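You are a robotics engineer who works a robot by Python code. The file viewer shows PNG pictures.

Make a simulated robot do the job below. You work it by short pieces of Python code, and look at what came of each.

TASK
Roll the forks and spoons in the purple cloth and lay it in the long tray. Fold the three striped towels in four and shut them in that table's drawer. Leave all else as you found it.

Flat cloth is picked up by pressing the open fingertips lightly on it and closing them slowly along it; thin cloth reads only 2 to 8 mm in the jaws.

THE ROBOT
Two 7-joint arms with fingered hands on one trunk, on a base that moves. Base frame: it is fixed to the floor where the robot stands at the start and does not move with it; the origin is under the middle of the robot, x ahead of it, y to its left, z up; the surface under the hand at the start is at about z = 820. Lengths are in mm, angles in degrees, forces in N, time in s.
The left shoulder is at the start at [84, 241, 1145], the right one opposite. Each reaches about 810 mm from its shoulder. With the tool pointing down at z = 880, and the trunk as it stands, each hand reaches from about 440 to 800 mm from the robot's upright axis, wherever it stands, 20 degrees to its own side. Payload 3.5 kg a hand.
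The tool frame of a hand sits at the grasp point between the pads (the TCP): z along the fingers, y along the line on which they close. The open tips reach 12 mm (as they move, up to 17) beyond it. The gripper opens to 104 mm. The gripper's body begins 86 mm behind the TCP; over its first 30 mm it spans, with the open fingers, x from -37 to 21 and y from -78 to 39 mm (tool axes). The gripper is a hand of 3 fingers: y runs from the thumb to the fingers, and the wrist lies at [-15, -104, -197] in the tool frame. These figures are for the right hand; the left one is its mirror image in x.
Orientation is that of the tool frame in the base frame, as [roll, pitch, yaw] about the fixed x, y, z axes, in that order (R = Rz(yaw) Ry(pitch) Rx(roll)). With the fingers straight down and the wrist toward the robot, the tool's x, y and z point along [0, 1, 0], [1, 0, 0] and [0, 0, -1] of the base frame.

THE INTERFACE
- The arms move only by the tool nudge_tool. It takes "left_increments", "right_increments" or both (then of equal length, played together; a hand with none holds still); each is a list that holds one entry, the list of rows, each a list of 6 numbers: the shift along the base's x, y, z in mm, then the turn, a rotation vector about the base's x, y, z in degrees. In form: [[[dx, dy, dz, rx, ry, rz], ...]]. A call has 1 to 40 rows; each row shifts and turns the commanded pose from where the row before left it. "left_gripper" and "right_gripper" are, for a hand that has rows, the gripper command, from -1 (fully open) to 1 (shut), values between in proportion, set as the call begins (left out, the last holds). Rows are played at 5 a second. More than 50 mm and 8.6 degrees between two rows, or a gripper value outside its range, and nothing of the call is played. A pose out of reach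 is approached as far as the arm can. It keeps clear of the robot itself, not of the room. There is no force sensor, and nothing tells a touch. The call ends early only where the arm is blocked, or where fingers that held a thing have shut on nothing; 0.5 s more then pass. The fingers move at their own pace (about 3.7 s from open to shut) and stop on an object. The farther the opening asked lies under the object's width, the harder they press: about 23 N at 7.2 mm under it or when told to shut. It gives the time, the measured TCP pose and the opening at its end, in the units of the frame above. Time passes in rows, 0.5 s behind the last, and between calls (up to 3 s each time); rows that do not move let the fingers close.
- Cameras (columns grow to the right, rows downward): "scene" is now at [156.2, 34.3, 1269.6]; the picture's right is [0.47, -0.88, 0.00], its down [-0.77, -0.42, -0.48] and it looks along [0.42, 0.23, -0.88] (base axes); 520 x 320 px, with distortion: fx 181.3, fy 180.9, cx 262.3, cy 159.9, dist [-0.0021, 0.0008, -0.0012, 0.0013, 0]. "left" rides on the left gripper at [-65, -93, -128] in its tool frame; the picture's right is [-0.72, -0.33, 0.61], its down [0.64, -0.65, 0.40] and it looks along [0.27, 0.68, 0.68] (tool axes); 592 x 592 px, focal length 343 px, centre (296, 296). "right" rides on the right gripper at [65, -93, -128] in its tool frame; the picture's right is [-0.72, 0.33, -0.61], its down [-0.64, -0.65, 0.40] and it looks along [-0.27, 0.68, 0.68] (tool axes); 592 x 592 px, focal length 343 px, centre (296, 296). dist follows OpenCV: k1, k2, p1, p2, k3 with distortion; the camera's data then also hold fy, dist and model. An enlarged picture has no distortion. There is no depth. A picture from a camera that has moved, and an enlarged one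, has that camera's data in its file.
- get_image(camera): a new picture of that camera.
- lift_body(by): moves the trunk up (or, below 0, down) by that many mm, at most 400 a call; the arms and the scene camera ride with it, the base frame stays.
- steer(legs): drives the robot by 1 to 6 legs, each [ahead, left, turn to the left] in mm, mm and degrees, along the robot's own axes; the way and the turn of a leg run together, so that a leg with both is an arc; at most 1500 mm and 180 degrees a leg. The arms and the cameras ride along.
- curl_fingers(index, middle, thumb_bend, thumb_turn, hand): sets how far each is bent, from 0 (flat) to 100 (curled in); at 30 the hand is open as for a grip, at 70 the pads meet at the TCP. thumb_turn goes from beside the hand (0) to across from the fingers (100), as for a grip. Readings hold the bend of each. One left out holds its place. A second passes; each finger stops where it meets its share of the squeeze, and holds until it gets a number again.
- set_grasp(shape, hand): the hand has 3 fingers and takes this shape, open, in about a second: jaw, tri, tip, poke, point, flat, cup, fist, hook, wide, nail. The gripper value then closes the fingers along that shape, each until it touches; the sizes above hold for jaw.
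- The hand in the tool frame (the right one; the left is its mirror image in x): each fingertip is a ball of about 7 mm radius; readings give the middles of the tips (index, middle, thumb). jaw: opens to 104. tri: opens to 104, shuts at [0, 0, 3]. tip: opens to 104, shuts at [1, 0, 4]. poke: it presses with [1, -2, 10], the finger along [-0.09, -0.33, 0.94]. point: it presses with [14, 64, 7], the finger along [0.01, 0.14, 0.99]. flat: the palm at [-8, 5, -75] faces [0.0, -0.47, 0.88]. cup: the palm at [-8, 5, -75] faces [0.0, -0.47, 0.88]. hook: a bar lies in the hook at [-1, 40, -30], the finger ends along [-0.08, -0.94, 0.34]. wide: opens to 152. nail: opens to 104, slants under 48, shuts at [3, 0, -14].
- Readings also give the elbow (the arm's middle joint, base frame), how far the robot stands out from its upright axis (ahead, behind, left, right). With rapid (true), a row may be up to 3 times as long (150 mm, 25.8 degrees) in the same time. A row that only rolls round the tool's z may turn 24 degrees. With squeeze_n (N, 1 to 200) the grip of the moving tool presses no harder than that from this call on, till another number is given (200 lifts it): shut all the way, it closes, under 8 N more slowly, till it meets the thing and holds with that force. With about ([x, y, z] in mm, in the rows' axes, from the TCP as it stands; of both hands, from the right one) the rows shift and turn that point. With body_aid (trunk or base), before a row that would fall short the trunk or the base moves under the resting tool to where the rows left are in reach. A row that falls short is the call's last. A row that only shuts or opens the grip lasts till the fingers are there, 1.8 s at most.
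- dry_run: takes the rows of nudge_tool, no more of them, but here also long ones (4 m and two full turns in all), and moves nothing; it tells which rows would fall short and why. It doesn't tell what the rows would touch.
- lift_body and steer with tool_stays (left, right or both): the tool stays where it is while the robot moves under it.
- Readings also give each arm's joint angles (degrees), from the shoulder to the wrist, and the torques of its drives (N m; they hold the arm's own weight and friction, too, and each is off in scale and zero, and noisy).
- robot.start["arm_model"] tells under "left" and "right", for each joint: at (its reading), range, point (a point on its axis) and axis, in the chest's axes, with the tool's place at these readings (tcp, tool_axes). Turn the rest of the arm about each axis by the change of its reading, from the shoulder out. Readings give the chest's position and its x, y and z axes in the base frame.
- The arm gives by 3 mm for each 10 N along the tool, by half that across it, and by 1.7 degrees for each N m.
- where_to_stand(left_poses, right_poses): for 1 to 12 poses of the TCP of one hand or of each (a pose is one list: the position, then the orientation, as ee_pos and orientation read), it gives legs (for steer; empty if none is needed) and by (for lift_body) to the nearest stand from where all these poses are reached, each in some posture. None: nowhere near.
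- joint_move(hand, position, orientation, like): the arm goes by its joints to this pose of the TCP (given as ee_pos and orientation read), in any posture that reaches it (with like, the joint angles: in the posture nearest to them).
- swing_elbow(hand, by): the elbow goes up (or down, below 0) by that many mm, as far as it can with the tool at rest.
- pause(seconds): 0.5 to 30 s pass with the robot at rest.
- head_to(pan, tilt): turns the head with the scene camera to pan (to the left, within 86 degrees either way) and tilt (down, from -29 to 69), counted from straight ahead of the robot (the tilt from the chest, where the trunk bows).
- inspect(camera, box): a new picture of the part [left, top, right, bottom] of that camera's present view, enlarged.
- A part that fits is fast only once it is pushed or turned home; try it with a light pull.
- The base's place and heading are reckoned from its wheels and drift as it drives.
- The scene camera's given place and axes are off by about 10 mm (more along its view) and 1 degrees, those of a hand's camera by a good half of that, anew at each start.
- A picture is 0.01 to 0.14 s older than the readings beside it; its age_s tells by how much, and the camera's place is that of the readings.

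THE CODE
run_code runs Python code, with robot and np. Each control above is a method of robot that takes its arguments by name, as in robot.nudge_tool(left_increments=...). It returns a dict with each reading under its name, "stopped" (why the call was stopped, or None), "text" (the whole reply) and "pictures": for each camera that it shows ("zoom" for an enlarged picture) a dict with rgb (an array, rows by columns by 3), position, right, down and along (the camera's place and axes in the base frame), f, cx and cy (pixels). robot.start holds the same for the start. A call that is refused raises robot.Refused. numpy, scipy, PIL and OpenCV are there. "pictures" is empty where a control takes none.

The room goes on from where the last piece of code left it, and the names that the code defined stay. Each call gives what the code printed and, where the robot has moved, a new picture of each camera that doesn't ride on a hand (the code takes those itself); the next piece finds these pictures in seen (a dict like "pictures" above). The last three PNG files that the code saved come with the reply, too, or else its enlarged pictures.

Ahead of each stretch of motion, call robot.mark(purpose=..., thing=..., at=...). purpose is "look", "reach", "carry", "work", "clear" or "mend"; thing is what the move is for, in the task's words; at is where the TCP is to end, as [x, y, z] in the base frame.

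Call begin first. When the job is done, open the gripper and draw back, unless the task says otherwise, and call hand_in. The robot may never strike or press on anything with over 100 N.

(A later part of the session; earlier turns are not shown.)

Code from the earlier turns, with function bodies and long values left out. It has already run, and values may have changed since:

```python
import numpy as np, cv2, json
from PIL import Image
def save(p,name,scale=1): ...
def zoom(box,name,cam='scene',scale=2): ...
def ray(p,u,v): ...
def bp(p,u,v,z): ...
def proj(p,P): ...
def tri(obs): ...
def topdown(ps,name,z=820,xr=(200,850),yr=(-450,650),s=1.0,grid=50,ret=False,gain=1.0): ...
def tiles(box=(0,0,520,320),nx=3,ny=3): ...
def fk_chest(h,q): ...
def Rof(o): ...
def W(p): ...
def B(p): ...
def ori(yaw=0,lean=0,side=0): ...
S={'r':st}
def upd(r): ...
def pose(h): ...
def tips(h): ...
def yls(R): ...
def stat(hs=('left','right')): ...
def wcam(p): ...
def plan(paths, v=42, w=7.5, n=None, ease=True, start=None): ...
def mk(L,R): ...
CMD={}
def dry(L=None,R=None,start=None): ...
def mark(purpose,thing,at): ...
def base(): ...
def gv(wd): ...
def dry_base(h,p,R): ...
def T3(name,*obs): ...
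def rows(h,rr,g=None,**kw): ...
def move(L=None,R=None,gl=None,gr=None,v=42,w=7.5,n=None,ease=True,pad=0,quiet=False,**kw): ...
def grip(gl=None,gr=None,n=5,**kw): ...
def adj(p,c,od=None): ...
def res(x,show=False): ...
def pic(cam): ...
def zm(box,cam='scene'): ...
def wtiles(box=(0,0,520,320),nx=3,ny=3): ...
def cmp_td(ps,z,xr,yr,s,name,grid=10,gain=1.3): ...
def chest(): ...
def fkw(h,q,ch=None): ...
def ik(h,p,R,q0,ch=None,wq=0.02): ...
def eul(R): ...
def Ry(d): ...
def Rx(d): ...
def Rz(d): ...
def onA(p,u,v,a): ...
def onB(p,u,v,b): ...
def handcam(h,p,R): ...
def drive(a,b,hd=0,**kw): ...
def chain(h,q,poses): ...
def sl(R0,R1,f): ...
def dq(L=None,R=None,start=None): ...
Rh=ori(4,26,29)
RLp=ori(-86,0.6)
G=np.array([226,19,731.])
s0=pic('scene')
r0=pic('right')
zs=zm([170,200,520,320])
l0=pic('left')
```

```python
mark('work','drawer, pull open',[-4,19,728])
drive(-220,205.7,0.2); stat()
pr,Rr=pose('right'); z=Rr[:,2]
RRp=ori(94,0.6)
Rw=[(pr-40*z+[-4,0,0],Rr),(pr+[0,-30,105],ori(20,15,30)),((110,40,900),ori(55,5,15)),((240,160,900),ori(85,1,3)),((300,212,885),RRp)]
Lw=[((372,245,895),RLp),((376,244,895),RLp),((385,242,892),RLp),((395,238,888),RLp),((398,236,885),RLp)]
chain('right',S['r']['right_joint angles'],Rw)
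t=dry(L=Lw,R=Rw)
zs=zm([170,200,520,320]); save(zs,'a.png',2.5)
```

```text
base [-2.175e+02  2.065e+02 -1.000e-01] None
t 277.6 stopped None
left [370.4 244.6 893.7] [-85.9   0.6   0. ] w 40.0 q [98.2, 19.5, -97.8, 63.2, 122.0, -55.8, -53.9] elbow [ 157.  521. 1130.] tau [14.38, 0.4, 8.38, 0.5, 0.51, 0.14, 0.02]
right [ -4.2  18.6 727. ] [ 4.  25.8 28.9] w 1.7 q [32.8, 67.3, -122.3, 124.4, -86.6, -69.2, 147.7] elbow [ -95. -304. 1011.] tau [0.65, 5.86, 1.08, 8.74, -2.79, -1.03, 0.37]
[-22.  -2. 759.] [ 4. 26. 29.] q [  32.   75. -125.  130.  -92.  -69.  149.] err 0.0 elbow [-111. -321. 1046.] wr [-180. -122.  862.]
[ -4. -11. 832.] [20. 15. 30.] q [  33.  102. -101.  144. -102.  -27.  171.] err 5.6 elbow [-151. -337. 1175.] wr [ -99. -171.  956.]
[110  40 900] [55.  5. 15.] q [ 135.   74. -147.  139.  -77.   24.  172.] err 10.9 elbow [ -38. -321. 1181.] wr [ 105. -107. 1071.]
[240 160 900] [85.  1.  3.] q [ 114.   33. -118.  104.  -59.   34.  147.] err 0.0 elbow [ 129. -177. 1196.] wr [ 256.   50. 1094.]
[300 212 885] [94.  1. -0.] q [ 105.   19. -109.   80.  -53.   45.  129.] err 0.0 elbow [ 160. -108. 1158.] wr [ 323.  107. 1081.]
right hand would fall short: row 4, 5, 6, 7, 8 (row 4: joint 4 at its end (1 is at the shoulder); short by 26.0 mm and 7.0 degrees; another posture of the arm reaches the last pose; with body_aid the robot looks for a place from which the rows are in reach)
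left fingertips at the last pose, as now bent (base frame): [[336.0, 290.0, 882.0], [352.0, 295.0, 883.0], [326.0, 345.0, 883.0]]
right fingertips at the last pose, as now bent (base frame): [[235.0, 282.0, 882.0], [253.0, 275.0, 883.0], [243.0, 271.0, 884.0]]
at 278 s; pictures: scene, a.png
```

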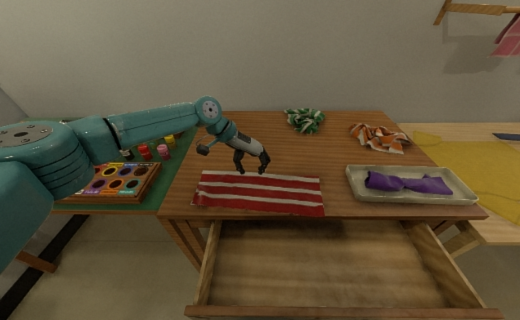

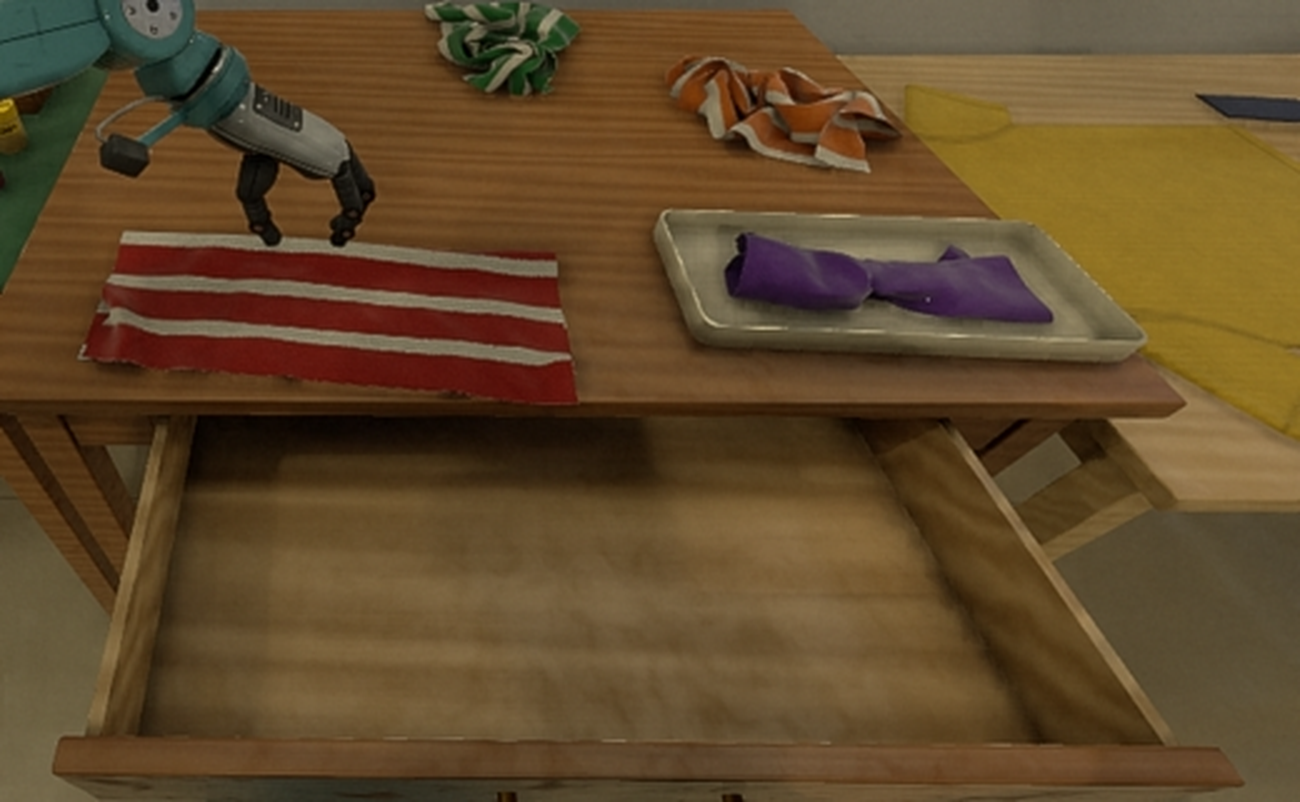

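```python
qg,e=ik('right',np.array([300,212,885.]),RRp,[98,20,-98,80,122,-50,-54]); print(qg.round(),e)
q0=np.array(S['r']['right_joint angles'])
qa=chain('right',q0,[(pr-40*z+[-4,0,0],Rr),(np.array([-8,-25,822]),ori(0,28,24))])
def jpath(h,qs,n=4):
    out=[]
    for A,Bq in zip(qs[:-1],qs[1:]):
        for f in np.linspace(0,1,n+1)[1:]:
            q=A+(Bq-A)*f; P,Q,pts,ax=fkw(h,q); out.append((P,Q)); print(np.round(P),np.round(yls(Q)),np.round(q),'el',np.round(pts[3]),'wr',np.round(pts[5]))
    return out
jp=jpath('right',[qa,qg],8)
```

```text
[ 100.   20. -102.   80.  119.  -49.  -47.] 0.0026637974712311195
[-22.  -2. 759.] [ 4. 26. 29.] q [  32.   75. -125.  130.  -92.  -69.  149.] err 0.0 elbow [-111. -321. 1046.] wr [-180. -122.  862.]
[ -8 -25 822] [-0. 28. 24.] q [  32.   86. -125.  143.  -92.  -71.  141.] err 0.0 elbow [-132. -335. 1097.] wr [-182. -119.  927.]
[ 27. -63. 732.] [13. 20. -0.] [  41.   78. -122.  135.  -66.  -69.  117.] el [-102. -325. 1061.] wr [-131. -113.  881.]
[ 68. -94. 670.] [ 22.   7. -17.] [  49.   70. -119.  127.  -39.  -66.   94.] el [ -64. -310. 1036.] wr [ -65. -100.  850.]
[ 111. -106.  639.] [ 28.  -8. -25.] [  58.   61. -116.  119.  -13.  -63.   70.] el [ -19. -288. 1022.] wr [ 11. -80. 837.]
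[156. -93. 636.] [ 36. -22. -25.] [  66.   53. -114.  112.   14.  -60.   47.] el [  27. -261. 1021.] wr [ 92. -52. 847.]
[201. -50. 659.] [ 48. -29. -17.] [  75.   45. -111.  104.   40.  -57.   23.] el [  72. -229. 1034.] wr [170. -19. 878.]
[242.  19. 707.] [ 66. -27.  -6.] [  83.   37. -108.   96.   66.  -55.   -0.] el [ 111. -194. 1060.] wr [238.  20. 931.]
[277. 110. 782.] [ 81. -16.   2.] [  92.   29. -105.   88.   93.  -52.  -24.] el [ 140. -155. 1095.] wr [ 290.   62. 1000.]
[300. 212. 885.] [94.  1.  0.] [ 100.   20. -102.   80.  119.  -49.  -47.] el [ 159. -113. 1137.] wr [ 323.  107. 1081.]
at 278 s; pictures: none, as the robot has not moved
```

```python
Rw=[(pr-40*z+[-4,0,0],Rr),((-10,-32,822),ori(0,28,25)),((85,-40,835),ori(0,22,20)),((175,-15,858),ori(6,8,8)),((235,55,890),ori(32,-8,0)),((277,140,895),ori(65,-8,0)),((300,212,885),RRp)]
def dense(h,wp,k=3):
    p0,R0=pose(h); out=[]
    for p,R in wp:
        p=np.array(p,float)
        for f in np.linspace(0,1,k+1)[1:]: out.append((p0+(p-p0)*f,sl(R0,R,f)))
        p0,R0=p,R
    return out
def chain2(h,wp,k=4,q=None):
    q=np.array(S['r'][h+'_joint angles']) if q is None else q
    for i,(p,R) in enumerate(dense(h,wp,k)):
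        q,e=ik(h,p,R,q)
        if i%k==k-1 or e>2:
            P,Q,pts,ax=fkw(h,q); print(np.round(p),np.round(yls(R)),'q',np.round(q),'err',round(e,1),'el',np.round(pts[3]),'wr',np.round(pts[5]))
    return q
chain2('right',Rw)
pl,Rl=pose('left')
Lw=[(pl,RLp)]*3+[((376,244,895),RLp),((385,242,892),RLp),((395,238,888),RLp),((398,236,885),RLp)]
t=dry(L=Lw,R=Rw)
```

```text
[-22.  -2. 759.] [ 4. 26. 29.] q [  32.   75. -125.  130.  -92.  -69.  149.] err 0.0 el [-111. -321. 1045.] wr [-180. -122.  862.]
[-10. -32. 822.] [-0. 28. 25.] q [  33.   88. -126.  142.  -94.  -70.  144.] err 0.0 el [-136. -336. 1107.] wr [-183. -129.  925.]
[ 14. -34. 825.] [ 0. 26. 24.] q [  34.   90. -120.  144.  -88.  -65.  144.] err 3.1 el [-137. -337. 1117.] wr [-158. -130.  930.]
[ 38. -36. 828.] [ 0. 25. 22.] q [  31.   91. -110.  144.  -83.  -60.  145.] err 9.7 el [-135. -338. 1122.] wr [-134. -134.  931.]
[ 61. -38. 832.] [ 0. 24. 21.] q [ 25.  92. -98. 144. -77. -55. 144.] err 14.7 el [-132. -338. 1127.] wr [-107. -137.  934.]
[ 85. -40. 835.] [-0. 22. 20.] q [ 20.  93. -85. 144. -69. -50. 142.] err 17.7 el [-128. -338. 1131.] wr [ -79. -139.  941.]
[108. -34. 841.] [ 2. 19. 17.] q [ 16.  93. -70. 144. -54. -42. 134.] err 25.8 el [-122. -338. 1133.] wr [ -42. -138.  954.]
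[130. -28. 846.] [ 3. 15. 14.] q [ 16.  91. -57. 144. -26. -35. 114.] err 29.1 el [-115. -337. 1126.] wr [   0. -131.  977.]
[152. -21. 852.] [ 5. 12. 11.] q [ 26.  84. -53. 144.  10. -42.  85.] err 25.5 el [-101. -333. 1098.] wr [  41. -110. 1006.]
[175. -15. 858.] [6. 8. 8.] q [ 36.  75. -52. 144.  26. -59.  71.] err 14.4 el [ -73. -321. 1062.] wr [  68.  -81. 1032.]
[235.  55. 890.] [32. -8.  0.] q [ 65.  47. -58. 125.  56. -83.  36.] err 0.0 el [  57. -239. 1027.] wr [ 179.    2. 1100.]
[277. 140. 895.] [65. -8. -0.] q [ 73.  30. -61. 103.  70. -79.  -1.] err 0.0 el [ 116. -164. 1029.] wr [ 259.   65. 1105.]
[300. 212. 885.] [94.  1. -0.] q [ 73.  16. -60.  80.  84. -76. -41.] err 0.0 el [ 138.  -95. 1023.] wr [ 323.  107. 1081.]
right hand would fall short: row 4, 5, 6, 7, 8, 9, 10, 11, 12 (row 4: joint 4 at its end (1 is at the shoulder); short by 40.0 mm and 3.0 degrees; another posture of the arm reaches the last pose; with body_aid the robot looks for a place from which the rows are in reach)
left fingertips at the last pose, as now bent (base frame): [[336.0, 291.0, 882.0], [353.0, 296.0, 883.0], [326.0, 345.0, 883.0]]
right fingertips at the last pose, as now bent (base frame): [[235.0, 282.0, 882.0], [252.0, 275.0, 883.0], [243.0, 271.0, 884.0]]
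at 278 s; pictures: scene
```

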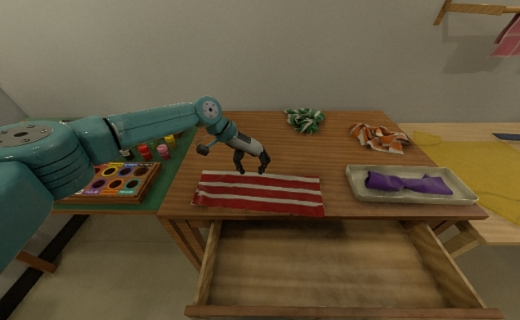

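```python
Rw=[(pr-40*z+[-4,0,0],Rr),((-12,-55,820),ori(0,28,25)),((85,-118,832),ori(0,22,16)),((180,-85,858),ori(6,8,6)),((240,20,888),ori(32,-8,0)),((279,130,895),ori(65,-8,0)),((300,212,885),RRp)]
chain2('right',Rw)
t=dry(L=Lw,R=Rw)
if 'every row' in t:
    mark('clear','drawer handle',Rw[1][0])
    move(R=[(pr+[-2,0,1],Rr)],gr=gv(20),n=3,quiet=True)
    move(R=Rw[:1],v=24,ease=False,quiet=True)
    mark('reach','red striped towel, middle for the second fold',Rw[-1][0])
    move(L=Lw[1:],R=Rw[1:],gr=gv(40),v=42)
    s0=pic('scene'); zs=zm([170,130,370,250]); save(zs,'a.png',2); l0=pic('left'); r0=pic('right'); save(l0,'b.png',1.2); save(r0,'c.png',1.2)
```

```text
[-22.  -2. 759.] [ 4. 26. 29.] q [  32.   75. -125.  130.  -92.  -69.  149.] err 0.0 el [-111. -321. 1045.] wr [-180. -122.  862.]
[-12. -55. 820.] [-0. 28. 25.] q [  33.   92. -125.  140.  -98.  -68.  151.] err 0.0 el [-144. -338. 1128.] wr [-185. -152.  923.]
[  85. -118.  832.] [-0. 22. 16.] q [  43.  106. -104.  143.  -69.  -42.  147.] err 0.0 el [-169. -334. 1186.] wr [ -81. -187.  965.]
[ 109. -110.  838.] [ 2. 19. 13.] q [ 42. 105. -93. 144. -51. -36. 135.] err 4.0 el [-159. -335. 1185.] wr [ -47. -180.  980.]
[ 132. -102.  845.] [ 3. 15. 11.] q [ 36. 102. -78. 144. -28. -33. 119.] err 7.4 el [-143. -336. 1180.] wr [ -11. -171.  997.]
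[156. -93. 852.] [ 5. 12.  8.] q [ 33.  98. -63. 144.  -0. -35.  96.] err 5.5 el [-128. -338. 1165.] wr [  24. -155. 1017.]
[180. -85. 858.] [6. 8. 6.] q [ 37.  91. -57. 143.  21. -45.  77.] err 0.0 el [-111. -338. 1135.] wr [  54. -134. 1036.]
[240.  20. 888.] [32. -8.  0.] q [ 66.  54. -59. 125.  60. -77.  32.] err 0.0 el [  37. -266. 1047.] wr [ 184.  -33. 1098.]
[279. 130. 895.] [65. -8. -0.] q [ 75.  32. -64. 103.  72. -76.  -2.] err 0.0 el [ 114. -175. 1040.] wr [ 261.   55. 1105.]
[300. 212. 885.] [94.  1. -0.] q [ 75.  17. -62.  80.  86. -74. -41.] err 0.0 el [ 140.  -99. 1030.] wr [ 323.  107. 1081.]
right hand would fall short: row 7, 8, 9, 10, 11, 12 (row 7: joint 4 at its end (1 is at the shoulder); short by 32.0 mm and 5.0 degrees; another posture of the arm reaches the last pose; with body_aid the robot looks for a place from which the rows are in reach)
left fingertips at the last pose, as now bent (base frame): [[336.0, 290.0, 882.0], [353.0, 295.0, 883.0], [326.0, 345.0, 882.0]]
right fingertips at the last pose, as now bent (base frame): [[235.0, 282.0, 882.0], [252.0, 275.0, 883.0], [243.0, 271.0, 884.0]]
at 278 s; pictures: scene
```

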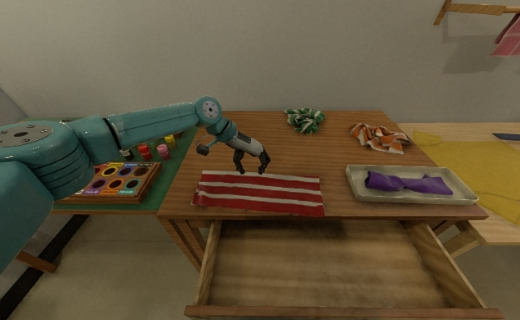

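```python
for bb,lean in [(-135,18),(-150,16),(-165,14)]:
    Rw=[(pr-40*z+[-4,0,0],Rr),((-12,-60,818),ori(0,28,25)),((90,bb,826),ori(0,lean+4,16)),((195,bb+25,850),ori(8,2,6)),((248,10,886),ori(34,-9,0)),((281,128,895),ori(66,-8,0)),((300,212,885),RRp)]
    t=dry(L=Lw,R=Rw)
    if 'every row' in t: break
chain2('right',Rw)
if 'every row' in t:
    mark('clear','drawer handle',Rw[1][0])
    move(R=[(pr+[-2,0,1],Rr)],gr=gv(20),n=3,quiet=True)
    move(R=Rw[:1],v=24,ease=False,quiet=True)
    mark('reach','red striped towel, middle for the second fold',Rw[-1][0])
    move(L=Lw[1:],R=Rw[1:],gr=gv(40),v=42)
    s0=pic('scene'); zs=zm([170,130,370,250]); save(zs,'a.png',2); l0=pic('left'); r0=pic('right'); save(l0,'b.png',1.2); save(r0,'c.png',1.2)
```

```text
every row is in reach
left fingertips at the last pose, as now bent (base frame): [[336.0, 291.0, 882.0], [352.0, 295.0, 883.0], [326.0, 345.0, 883.0]]
right fingertips at the last pose, as now bent (base frame): [[235.0, 282.0, 882.0], [253.0, 275.0, 883.0], [243.0, 271.0, 884.0]]
[-22.  -2. 759.] [ 4. 26. 29.] q [  32.   75. -125.  130.  -92.  -69.  149.] err 0.0 el [-111. -321. 1045.] wr [-180. -122.  862.]
[-12. -60. 818.] [-0. 28. 25.] q [  33.   93. -125.  139.  -98.  -68.  153.] err 0.0 el [-145. -338. 1131.] wr [-185. -157.  921.]
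[  90. -135.  826.] [-0. 22. 16.] q [  44.  106. -104.  139.  -72.  -40.  152.] err 0.0 el [-170. -333. 1188.] wr [ -76. -204.  959.]
[ 195. -110.  850.] [8. 2. 6.] q [ 34.  90. -49. 135.  41. -42.  59.] err 0.0 el [-107. -337. 1133.] wr [  90. -161. 1041.]
[248.  10. 886.] [34. -9. -0.] q [ 63.  53. -54. 122.  62. -79.  25.] err 0.0 el [  35. -263. 1036.] wr [ 197.  -43. 1097.]
[281. 128. 895.] [66. -8.  0.] q [ 72.  31. -60. 102.  71. -79.  -5.] err 0.0 el [ 112. -170. 1028.] wr [ 264.   52. 1105.]
[300. 212. 885.] [94.  1. -0.] q [ 73.  16. -59.  80.  84. -77. -41.] err 0.0 el [ 137.  -94. 1022.] wr [ 323.  107. 1081.]
t 286.9 stopped None
left [396.  236.2 885.6] [-85.9   0.6   0.1] w 40.0 q [95.7, 12.5, -95.2, 49.0, 122.9, -60.1, -60.3] elbow [ 164.  485. 1118.] tau [14.95, -0.87, 7.43, 0.31, 0.64, 0.0, -0.04]
right [299.2 212.3 884.6] [93.9  0.6 -0.1] w 39.7 q [68.8, 13.4, -52.1, 80.1, 77.9, -81.6, -41.7] elbow [ 130.  -82. 1004.] tau [13.85, -0.35, 5.35, 3.54, 0.38, 0.23, 0.03]
at 287 s; pictures: scene, a.png, b.png, c.png
```

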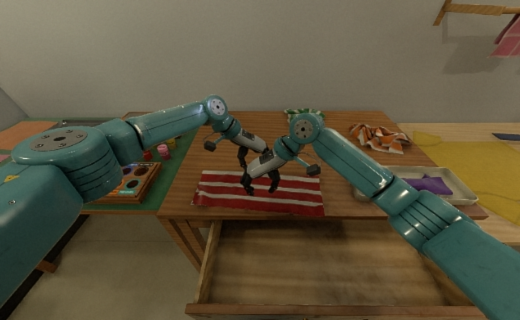

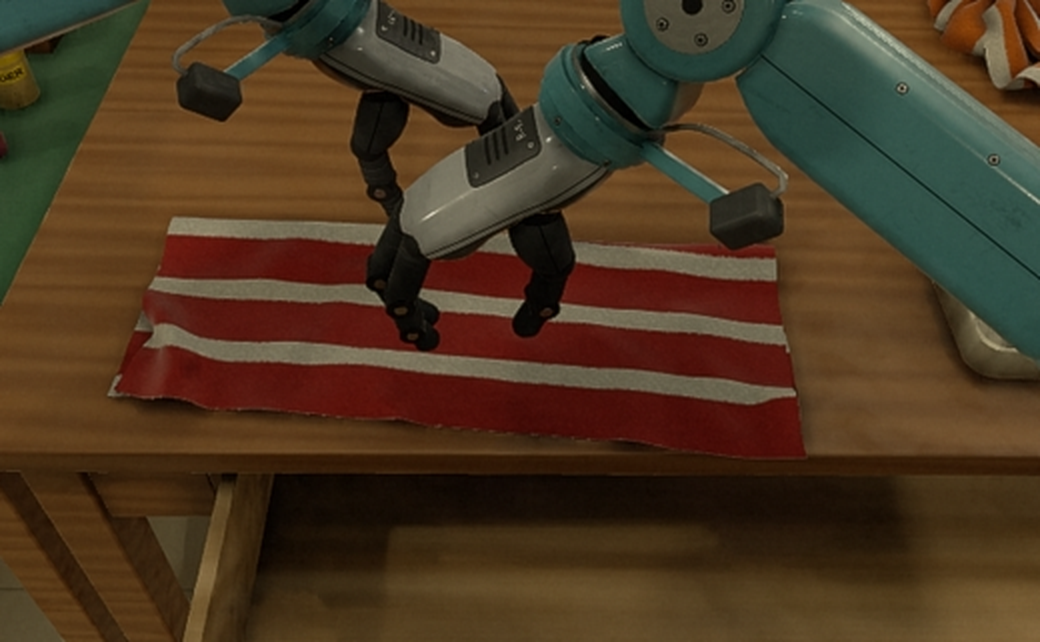

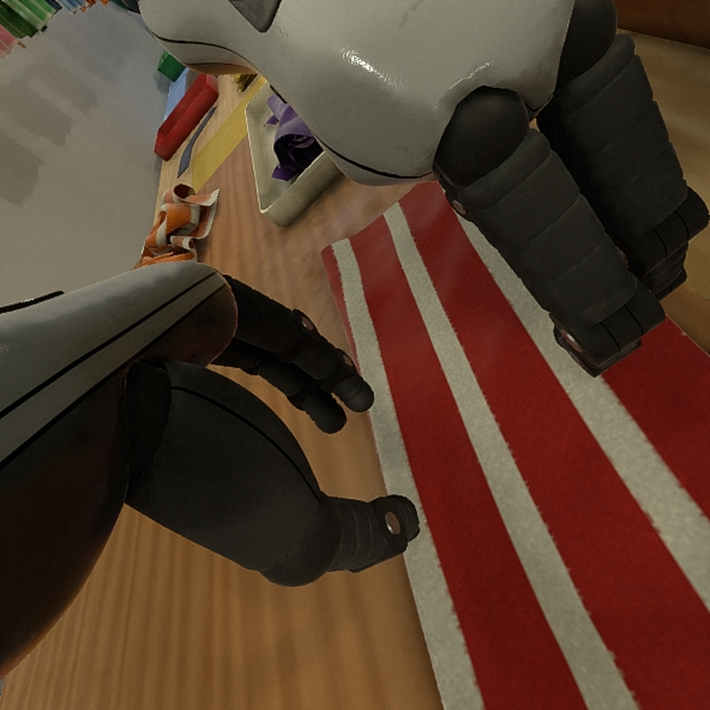

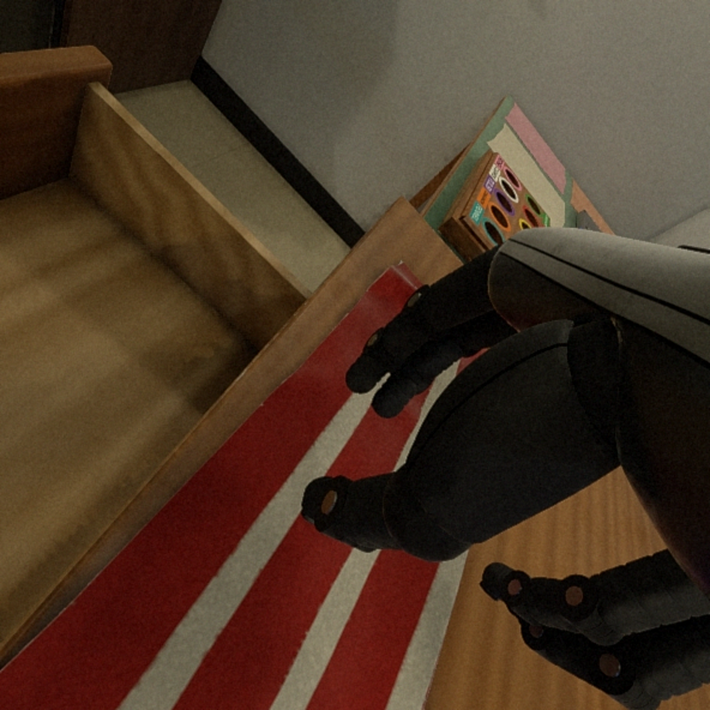

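```python
c={}
for nm,(u,v) in dict(fl=(172,217),fr=(774,247),nr=(805,457),nl=(108,396),nm=(460,430),fm=(570,240),fm2=(370,224)).items(): c[nm]=bp(zs,u/2,v/2,825); print(nm,np.round(c[nm],1))
print('L cam',[np.round(bp(l0,u/1.2,v/1.2,825),1) for u,v in [(321,250),(378,440),(420,620),(670,320)]])
print('R cam',[np.round(bp(r0,u/1.2,v/1.2,825),1) for u,v in [(400,262),(262,404),(100,575),(440,650)]], [np.round(bp(r0,u/1.2,v/1.2,821),1) for u,v in [(403,197),(200,430)]])
print('drawer',[np.round(bp(r0,u/1.2,v/1.2,690),1) for u,v in [(70,178),(257,350),(0,197)]], np.round(onB(r0,97/1.2,84/1.2,361),1),np.round(onB(r0,111/1.2,62/1.2,385),1))
cmp_td([zs,r0,l0],825,(240,460),(-10,460),2,'a.png',50,1.3)
```

```text
fl [442.4 432.2 825. ]
fr [410.9  10.5 825. ]
nr [251.3  30.  825. ]
nl [293. 434. 825.]
nm [269.2 223.9 825. ]
fm [418.3 150.1 825. ]
fm2 [434.6 290.2 825. ]
L cam [array([408.6,  -2.5, 825. ]), array([420.7, 196. , 825. ]), array([431.9, 284.7, 825. ]), array([275.8, 230.2, 825. ])]
R cam [array([294.1, 423.5, 825. ]), array([273.1, 230.6, 825. ]), array([264.1, 137.7, 825. ]), array([424.6, 189. , 825. ])] [array([261.5, 519.9, 821. ]), array([258.3, 201.5, 821. ])]
drawer [array([ 53.9, 359.6, 690. ]), array([261.3, 356.7, 690. ]), array([ 49.6, 303.8, 690. ])] [ 58.  361.  784.7] [ 46.2 385.  787.4]
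at 287 s; pictures: none, as the robot has not moved
```

```python
N=np.array([305,227,830.3]); F=np.array([398,219,830.3]); RLp=ori(-95,0.6); RRp=ori(85,0.6)
# strip's long axis: direction from right end to left end
ax_=(c['fl']+c['nl'])/2-(c['fr']+c['nr'])/2; ang=np.degrees(np.arctan2(ax_[1],ax_[0])); print('axis heading',ang)
RLp=ori(ang-180,0.6); RRp=ori(ang,0.6)
Lw=[(F+[0,2,22],RLp),(F,RLp)]; Rw=[(N+[0,-2,22],RRp),(N,RRp)]
t=dry(L=Lw,R=Rw)
if 'every row' in t:
    mark('reach','red striped towel, middle for the second fold',N)
    move(L=Lw,R=Rw,v=16)
    print(np.round(tips('left'),1),np.round(tips('right'),1))
    l0=pic('left'); r0=pic('right'); save(l0,'b.png',1.2); save(r0,'c.png',1.2)
```

```text
axis heading 84.93098685099335
every row is in reach
left fingertips at the last pose, as now bent (base frame): [[338.0, 274.0, 827.0], [354.0, 276.0, 828.0], [336.0, 329.0, 827.0]]
right fingertips at the last pose, as now bent (base frame): [[238.0, 315.0, 827.0], [254.0, 317.0, 827.0], [251.0, 261.0, 827.0]]
t 288.3 stopped None
left [395.7 218.  833.3] [-94.9   0.7   0.1] w 40.3 q [88.5, -2.4, -90.6, 20.7, 124.0, -70.0, -82.1] elbow [ 159.  405. 1084.] tau [12.99, -1.7, 2.89, 1.0, 0.18, -0.15, 0.04]
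right [304.4 227.6 833.7] [85.   0.6 -0.1] w 40.3 q [63.6, 12.2, -54.3, 78.8, 69.9, -73.3, -35.8] elbow [116. -75. 980.] tau [10.75, -0.82, 3.04, 2.45, -0.04, -0.04, 0.0]
[[387.1 193.1 828.5]
 [404.9 189.5 830.2]
 [398.  247.1 830. ]] [[300.8 254.6 829.8]
 [317.4 253.2 829.6]
 [301.1 199.8 830.7]]
at 288 s; pictures: scene, b.png, c.png
```

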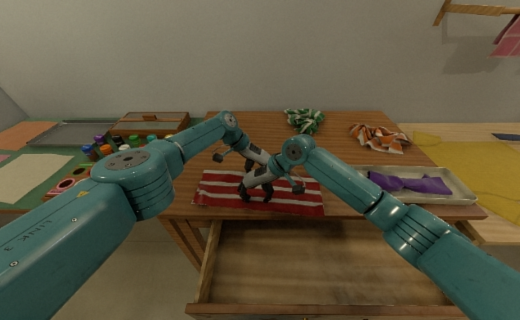

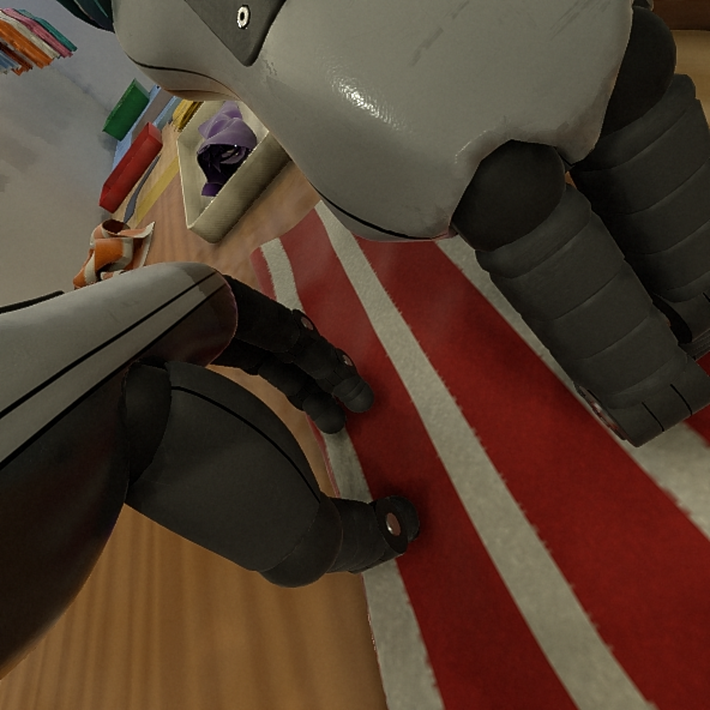

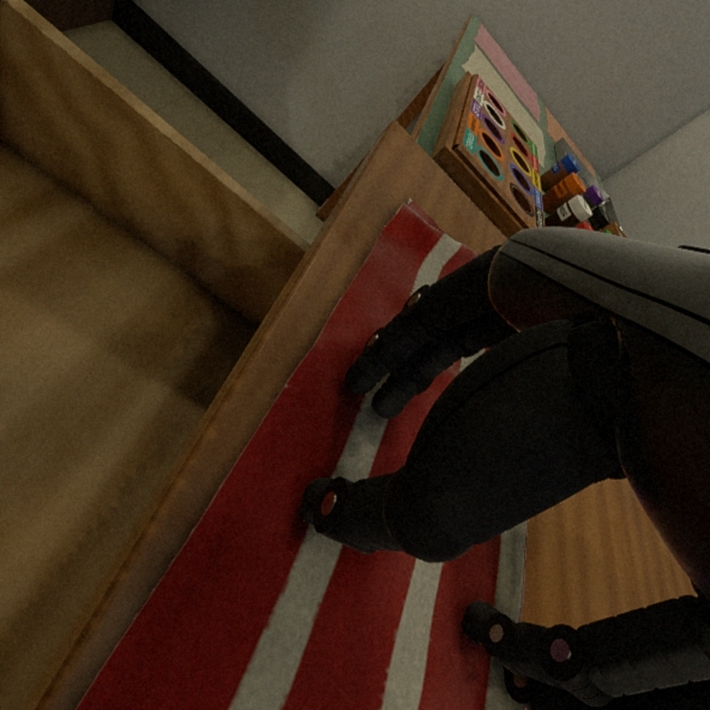

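```python
mark('work','red striped towel, second fold',N)
grip(gl=1,gr=1,n=3,squeeze_n=23)
print(S['r']['time'],S['r']['left_fingertips'],S['r']['left_gripper_width'],S['r']['right_fingertips'],S['r']['right_gripper_width']); stat()
l0=pic('left'); r0=pic('right'); save(l0,'b.png',1.2); save(r0,'c.png',1.2); zs=zm([170,130,370,250]); save(zs,'a.png',2)
```

```text
291.1 [[-6.2, 2.3, 4.2], [12.7, 1.5, 3.1], [-0.7, -11.6, 3.8]] 0.0 [[6.3, 3.0, 3.5], [-9.9, 2.0, 4.4], [-0.9, -11.8, 3.3]] 0.0
t 291.1 stopped None
left [395.3 218.2 834.1] [-94.9   0.7   0. ] w 0.0 q [88.6, -1.9, -90.7, 21.9, 124.0, -69.8, -81.4] elbow [ 159.  408. 1084.] tau [12.83, 0.0, 2.73, 0.5, -0.1, 0.2, -0.2]
right [305.1 228.7 834.9] [85.   0.8 -0.3] w 0.0 q [63.7, 12.1, -54.2, 78.8, 69.9, -73.1, -35.9] elbow [117. -75. 980.] tau [8.84, 0.69, 2.93, 2.43, 0.07, -0.71, 0.04]
at 291 s; pictures: scene, b.png, c.png, a.png
```

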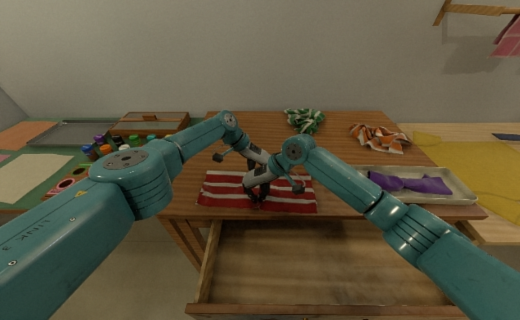

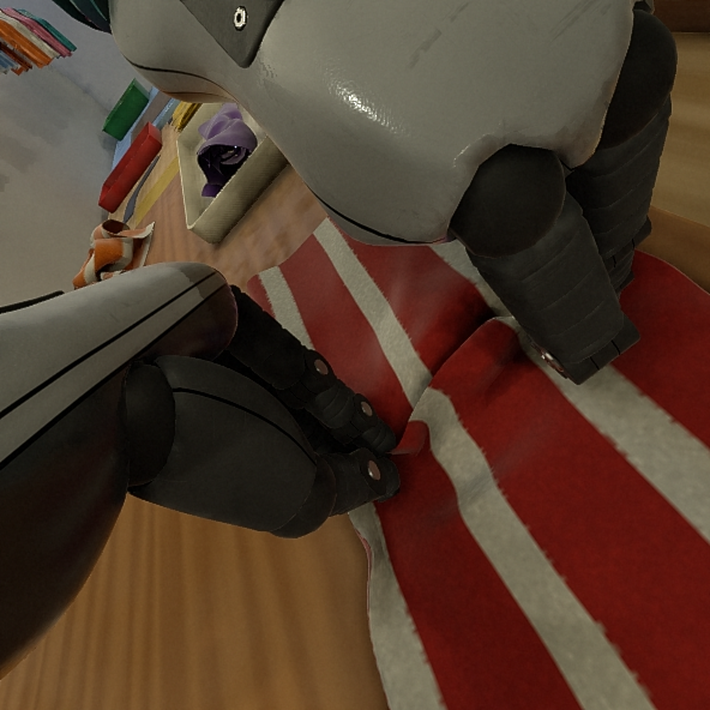

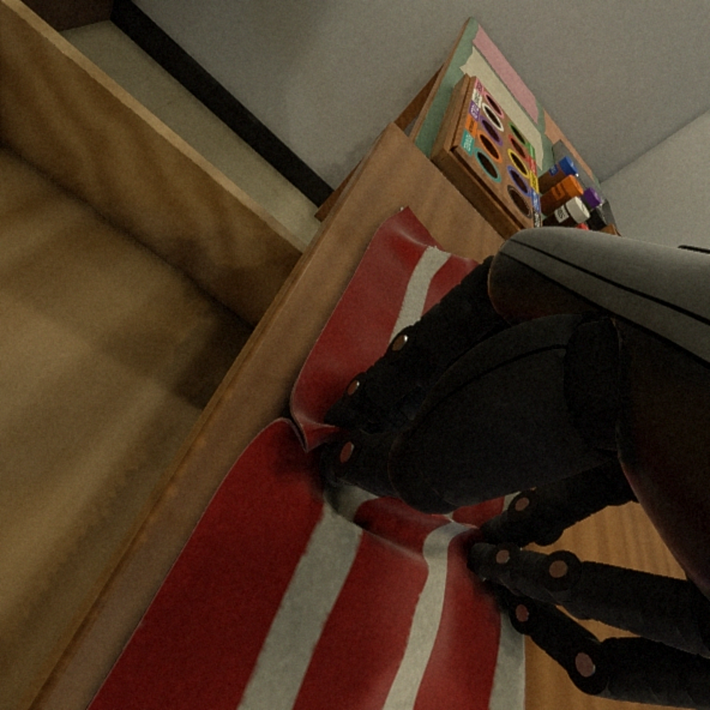

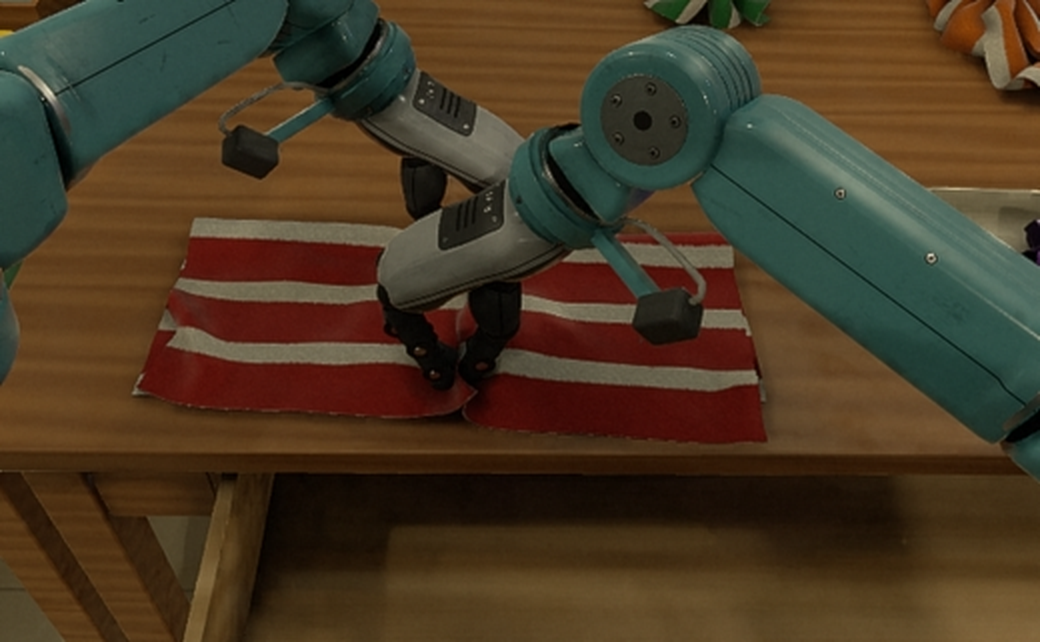

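```python
move(L=[(F+[-3,0,55],RLp)],R=[(N+[-2,0,55],RRp)],v=16)
print(S['r']['left_fingertips'],S['r']['right_fingertips'])
l0=pic('left'); r0=pic('right'); save(l0,'b.png',1.2); save(r0,'c.png',1.2); zs=zm([190,140,350,240]); save(zs,'a.png',2)
```

```text
t 292.6 stopped None
left [392.8 218.6 886.2] [-95.3   0.6   0. ] w 0.0 q [94.9, 4.7, -93.3, 36.1, 125.7, -69.1, -72.7] elbow [ 166.  443. 1114.] tau [14.99, 0.3, 5.99, 0.61, 0.4, 0.3, 0.0]
right [302.  227.1 885.2] [85.   0.5  0. ] w 0.0 q [67.8, 12.6, -52.3, 83.2, 71.7, -78.7, -30.6] elbow [129. -78. 998.] tau [13.42, -1.61, 5.1, 3.36, 0.52, 0.1, 0.01]
[[-6.2, 2.3, 4.2], [12.5, -0.4, 2.6], [-0.4, -10.2, 4.3]] [[6.3, 3.0, 3.5], [-9.9, 2.0, 4.4], [-0.9, -11.8, 3.3]]
at 293 s; pictures: scene, b.png, c.png, a.png
```

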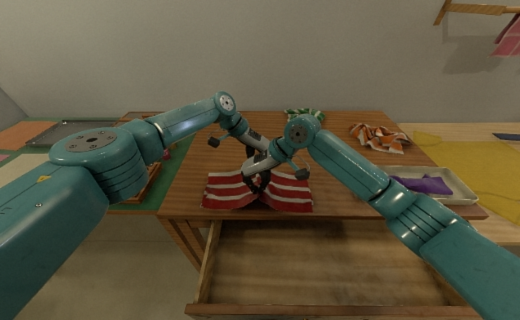

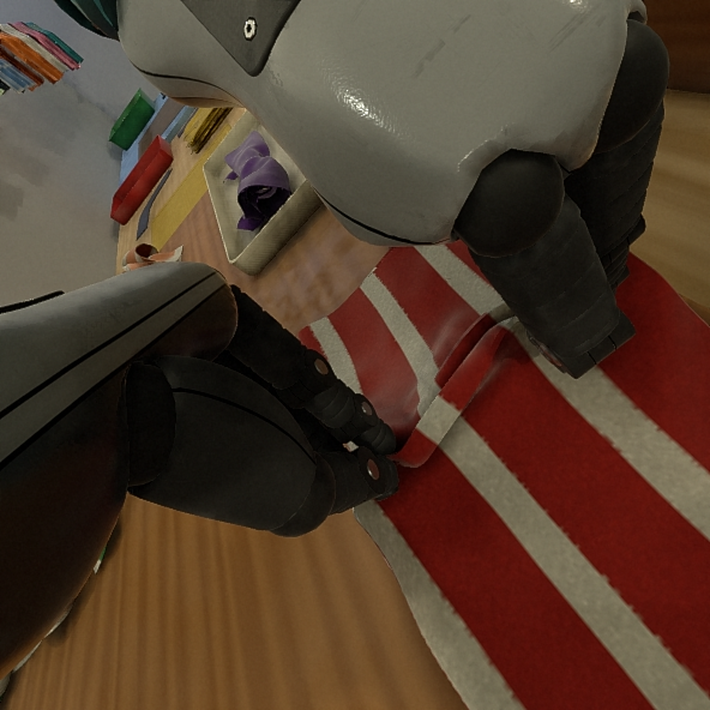

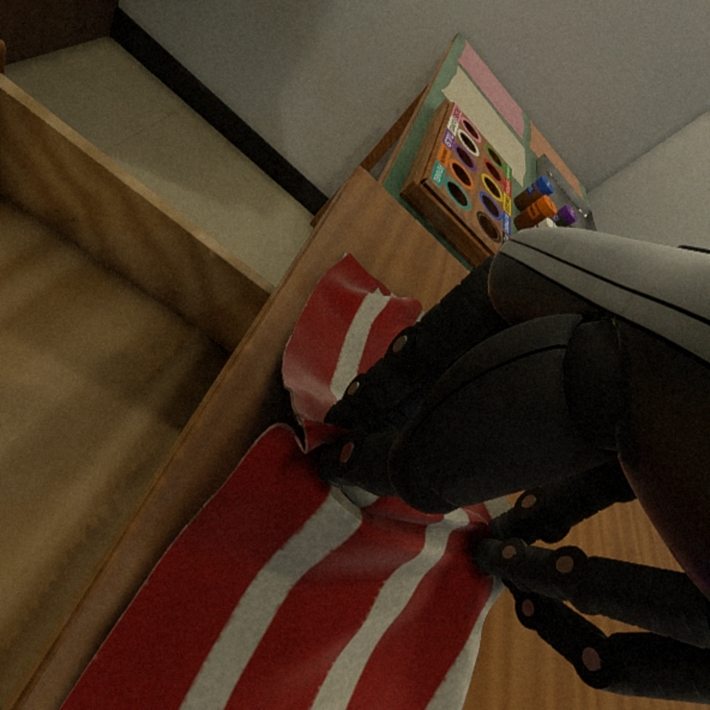

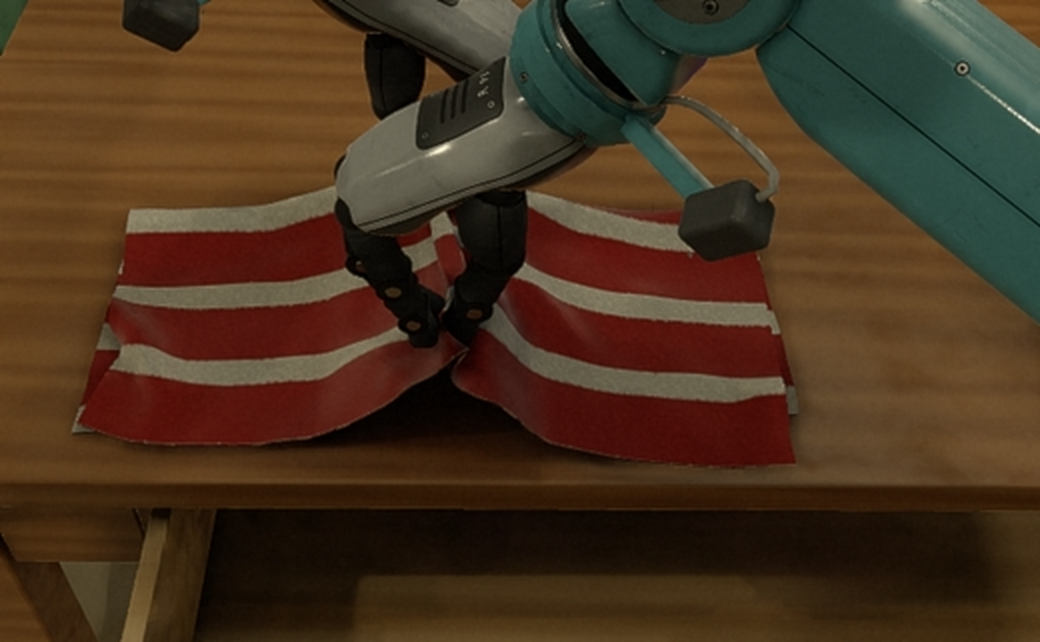

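```python
def saveg(p,name,scale=1,gamma=0.5):
    im=Image.fromarray((255*(p['rgb']/255.)**gamma).astype('uint8')); im=im.resize((int(im.width*scale),int(im.height*scale)),Image.LANCZOS); im.save(name)
z1=zm([220,178,300,226]); saveg(z1,'a.png',2); z2=zm([180,270,320,410],'right'); saveg(z2,'b.png',1.3)
```

```text
at 293 s; pictures: a.png, b.png
```

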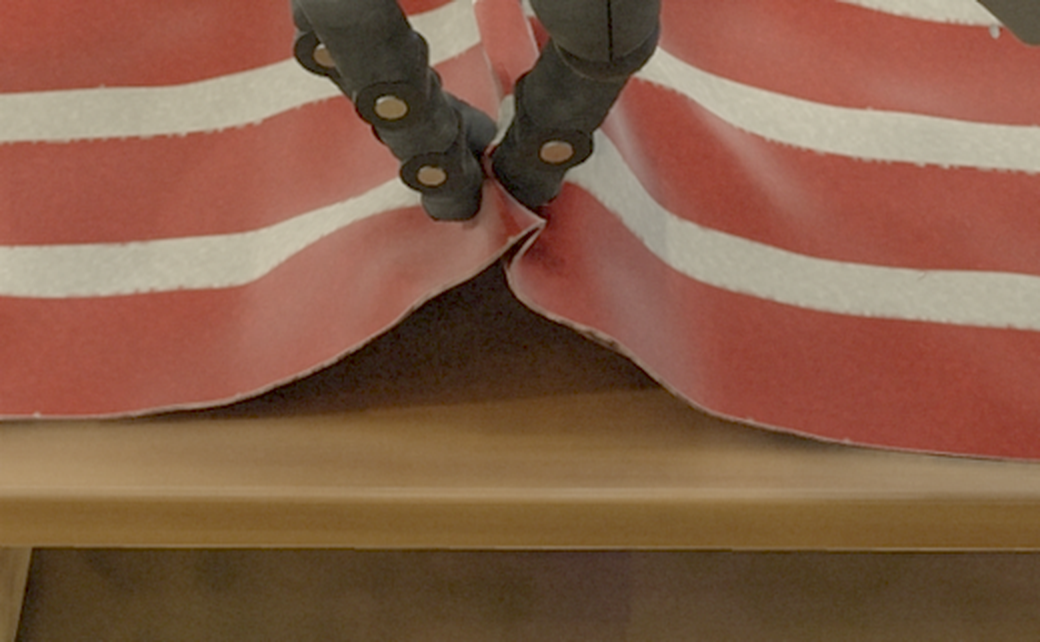

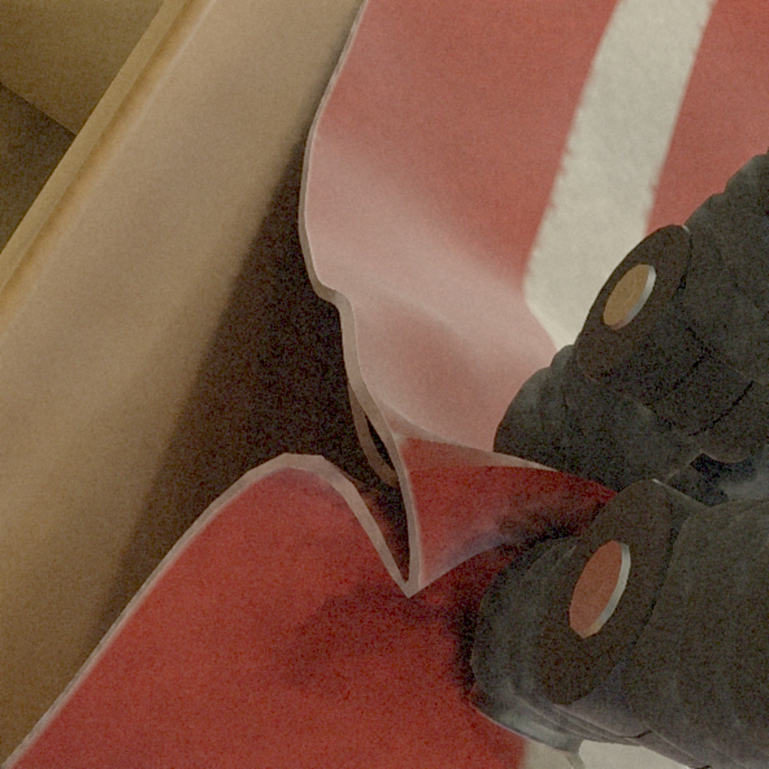

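```python
RL90=ori(-90,0.6); RR90=ori(90,0.6); dN=np.array([93.3,0,0])
def pair(pts,f=None):
    Lw=[];Rw=[]
    for p,ang in pts:
        p=np.array(p,float); d=Rz(ang)@dN
        Rw.append((p,ori(90+ang,0.6))); Lw.append((p+d,ori(-90+ang,0.6)))
    return Lw,Rw
print(np.linalg.norm(CMD['left'][0]-CMD['right'][0]))
dN=np.array([92.3,0,0])
up_=[((300,227,970),-5),((290,229,1040),-4.5),((245,245,1058),-3),((165,285,1050),-1),((108,312,1030),0)]
dn_=[((106,320,905),0),((106,280,875),0),((106,225,835),0),((106,175,780),0),((106,135,730),0),((106,126,712),0)]
Lw,Rw=pair(up_+dn_)
chain2('right',Rw,2); chain2('left',Lw,2)
t=dry(L=Lw,R=Rw)
```

```text
92.34717104492157
[300. 227. 970.] [85.  1.  0.] q [ 76.  12. -49.  85.  76. -86. -24.] err 0.0 el [ 148.  -73. 1039.] wr [ 306.  120. 1166.]
[ 290.  229. 1040.] [86.  1. -0.] q [ 84.  10. -46.  85.  80. -92. -20.] err 0.0 el [ 161.  -65. 1078.] wr [ 297.  122. 1236.]
[ 245.  245. 1058.] [87.  1.  0.] q [ 84.   9. -46.  94.  81. -94. -11.] err 0.0 el [ 161.  -60. 1079.] wr [ 255.  138. 1254.]
[ 165.  285. 1050.] [89.  1.  0.] q [ 82.   4. -50. 107.  78. -94.   3.] err 0.0 el [ 159.  -35. 1067.] wr [ 178.  178. 1246.]
[ 108.  312. 1030.] [90.  1.  0.] q [ 80.   0. -55. 115.  73. -93.  12.] err 0.0 el [ 154.  -12. 1053.] wr [ 123.  206. 1226.]
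[106. 320. 905.] [90.  1.  0.] q [ 66.   6. -68. 116.  59. -81.   5.] err 0.0 el [122. -39. 981.] wr [ 121.  214. 1101.]
[106. 280. 875.] [90.  1.  0.] q [ 61.  15. -68. 121.  59. -78.   2.] err 0.0 el [105. -85. 964.] wr [ 121.  174. 1071.]
[106. 225. 835.] [90.  1.  0.] q [ 55.  27. -69. 125.  59. -72.  -5.] err 0.0 el [  74. -146.  953.] wr [ 121.  119. 1031.]
[106. 175. 780.] [90.  1.  0.] q [ 49.  37. -70. 124.  59. -63. -15.] err 0.0 el [  34. -196.  950.] wr [121.  69. 976.]
[106. 135. 730.] [90.  1.  0.] q [ 44.  44. -71. 120.  61. -54. -26.] err 0.0 el [   5. -225.  953.] wr [121.  29. 926.]
[106. 126. 712.] [90.  1.  0.] q [ 43.  45. -72. 117.  61. -51. -29.] err 0.0 el [  -1. -228.  952.] wr [121.  20. 908.]
[392. 219. 970.] [-95.   1.   0.] q [103.   6. -92.  40. 127. -74. -66.] err 0.0 el [ 168.  452. 1159.] wr [ 416.  324. 1166.]
[ 382.  222. 1040.] [-94.   1.   0.] q [110.   8. -91.  43. 129. -78. -61.] err 0.0 el [ 163.  461. 1196.] wr [ 405.  327. 1236.]
[ 337.  240. 1058.] [-93.   1.   0.] q [114.  21. -91.  67. 128. -72. -49.] err 0.0 el [ 149.  527. 1211.] wr [ 358.  346. 1254.]
[ 257.  283. 1050.] [-91.   1.   0.] q [116.  39. -93.  98. 125. -64. -36.] err 0.0 el [ 108.  613. 1213.] wr [ 274.  390. 1246.]
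[ 200.  312. 1030.] [-90.   1.   0.] q [117.  50. -95. 115. 121. -59. -30.] err 0.0 el [  72.  658. 1205.] wr [ 215.  419. 1226.]
[198. 320. 905.] [-90.   1.   0.] q [ 104.   51. -104.  117.  108.  -46.  -34.] err 0.0 el [  75.  664. 1153.] wr [ 213.  427. 1101.]
[198. 280. 875.] [-90.   1.   0.] q [ 102.   43. -106.  115.  101.  -41.  -27.] err 0.0 el [ 103.  634. 1142.] wr [ 213.  387. 1071.]
[198. 225. 835.] [-90.   1.   0.] q [  97.   32. -108.  109.   93.  -36.  -19.] err 0.0 el [ 134.  584. 1121.] wr [ 213.  332. 1031.]
[198. 175. 780.] [-90.   1.   0.] q [  91.   21. -111.   99.   86.  -31.  -15.] err 0.0 el [ 150.  531. 1086.] wr [213. 282. 976.]
[198. 135. 730.] [-90.   1.   0.] q [  84.   12. -112.   88.   84.  -28.  -16.] err 0.0 el [ 151.  484. 1051.] wr [213. 242. 926.]
[198. 126. 712.] [-90.   1.   0.] q [  82.   10. -112.   83.   85.  -27.  -18.] err 0.0 el [ 148.  472. 1038.] wr [213. 233. 908.]
every row is in reach
left fingertips at the last pose, as now bent (base frame): [[160.0, 164.0, 708.0], [178.0, 170.0, 709.0], [163.0, 177.0, 707.0]]
right fingertips at the last pose, as now bent (base frame): [[69.0, 148.0, 708.0], [85.0, 151.0, 707.0], [79.0, 135.0, 708.0]]
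at 293 s; pictures: scene
```

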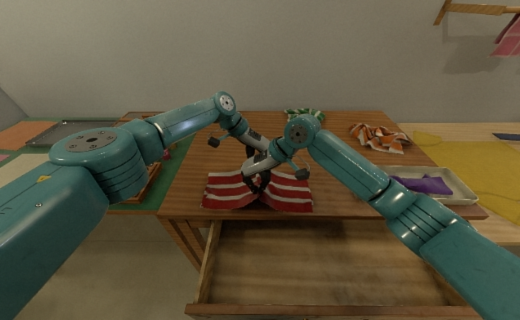

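```python
up_=[((300,227,970),-5),((292,228,1035),-4.5),((245,242,1052),-3),((165,275,1045),-1),((110,300,1015),0)]
Lw,Rw=pair(up_)
mark('carry','red striped towel, folded, to the drawer',Rw[-1][0])
move(L=Lw,R=Rw,v=26)
print(S['r']['left_fingertips'],S['r']['right_fingertips'])
l0=pic('left'); r0=pic('right'); save(l0,'b.png',1.2); save(r0,'c.png',1.2); save(pic('scene'),'a.png',2)
```

```text
t 296.1 stopped None
left [ 200.3  299.  1016.1] [-90.2   0.9   0.3] w 0.0 q [116.0, 48.0, -95.8, 115.5, 118.7, -56.4, -28.3] elbow [  80.  651. 1202.] tau [10.07, -0.82, 8.92, -1.81, 0.01, 0.38, -0.14]
right [ 109.   299.8 1014.4] [89.9  0.4  0.1] w 0.0 q [80.6, 5.2, -58.7, 117.3, 75.0, -88.0, 12.4] elbow [ 157.  -37. 1056.] tau [9.98, -1.73, 5.65, 1.68, 0.29, 0.44, 0.15]
[[-6.2, 2.3, 4.2], [12.5, -0.4, 2.6], [-0.4, -10.2, 4.3]] [[6.3, 3.0, 3.5], [-9.9, 2.0, 4.4], [-0.1, -11.8, 4.0]]
at 297 s; pictures: scene, b.png, c.png, a.png
```

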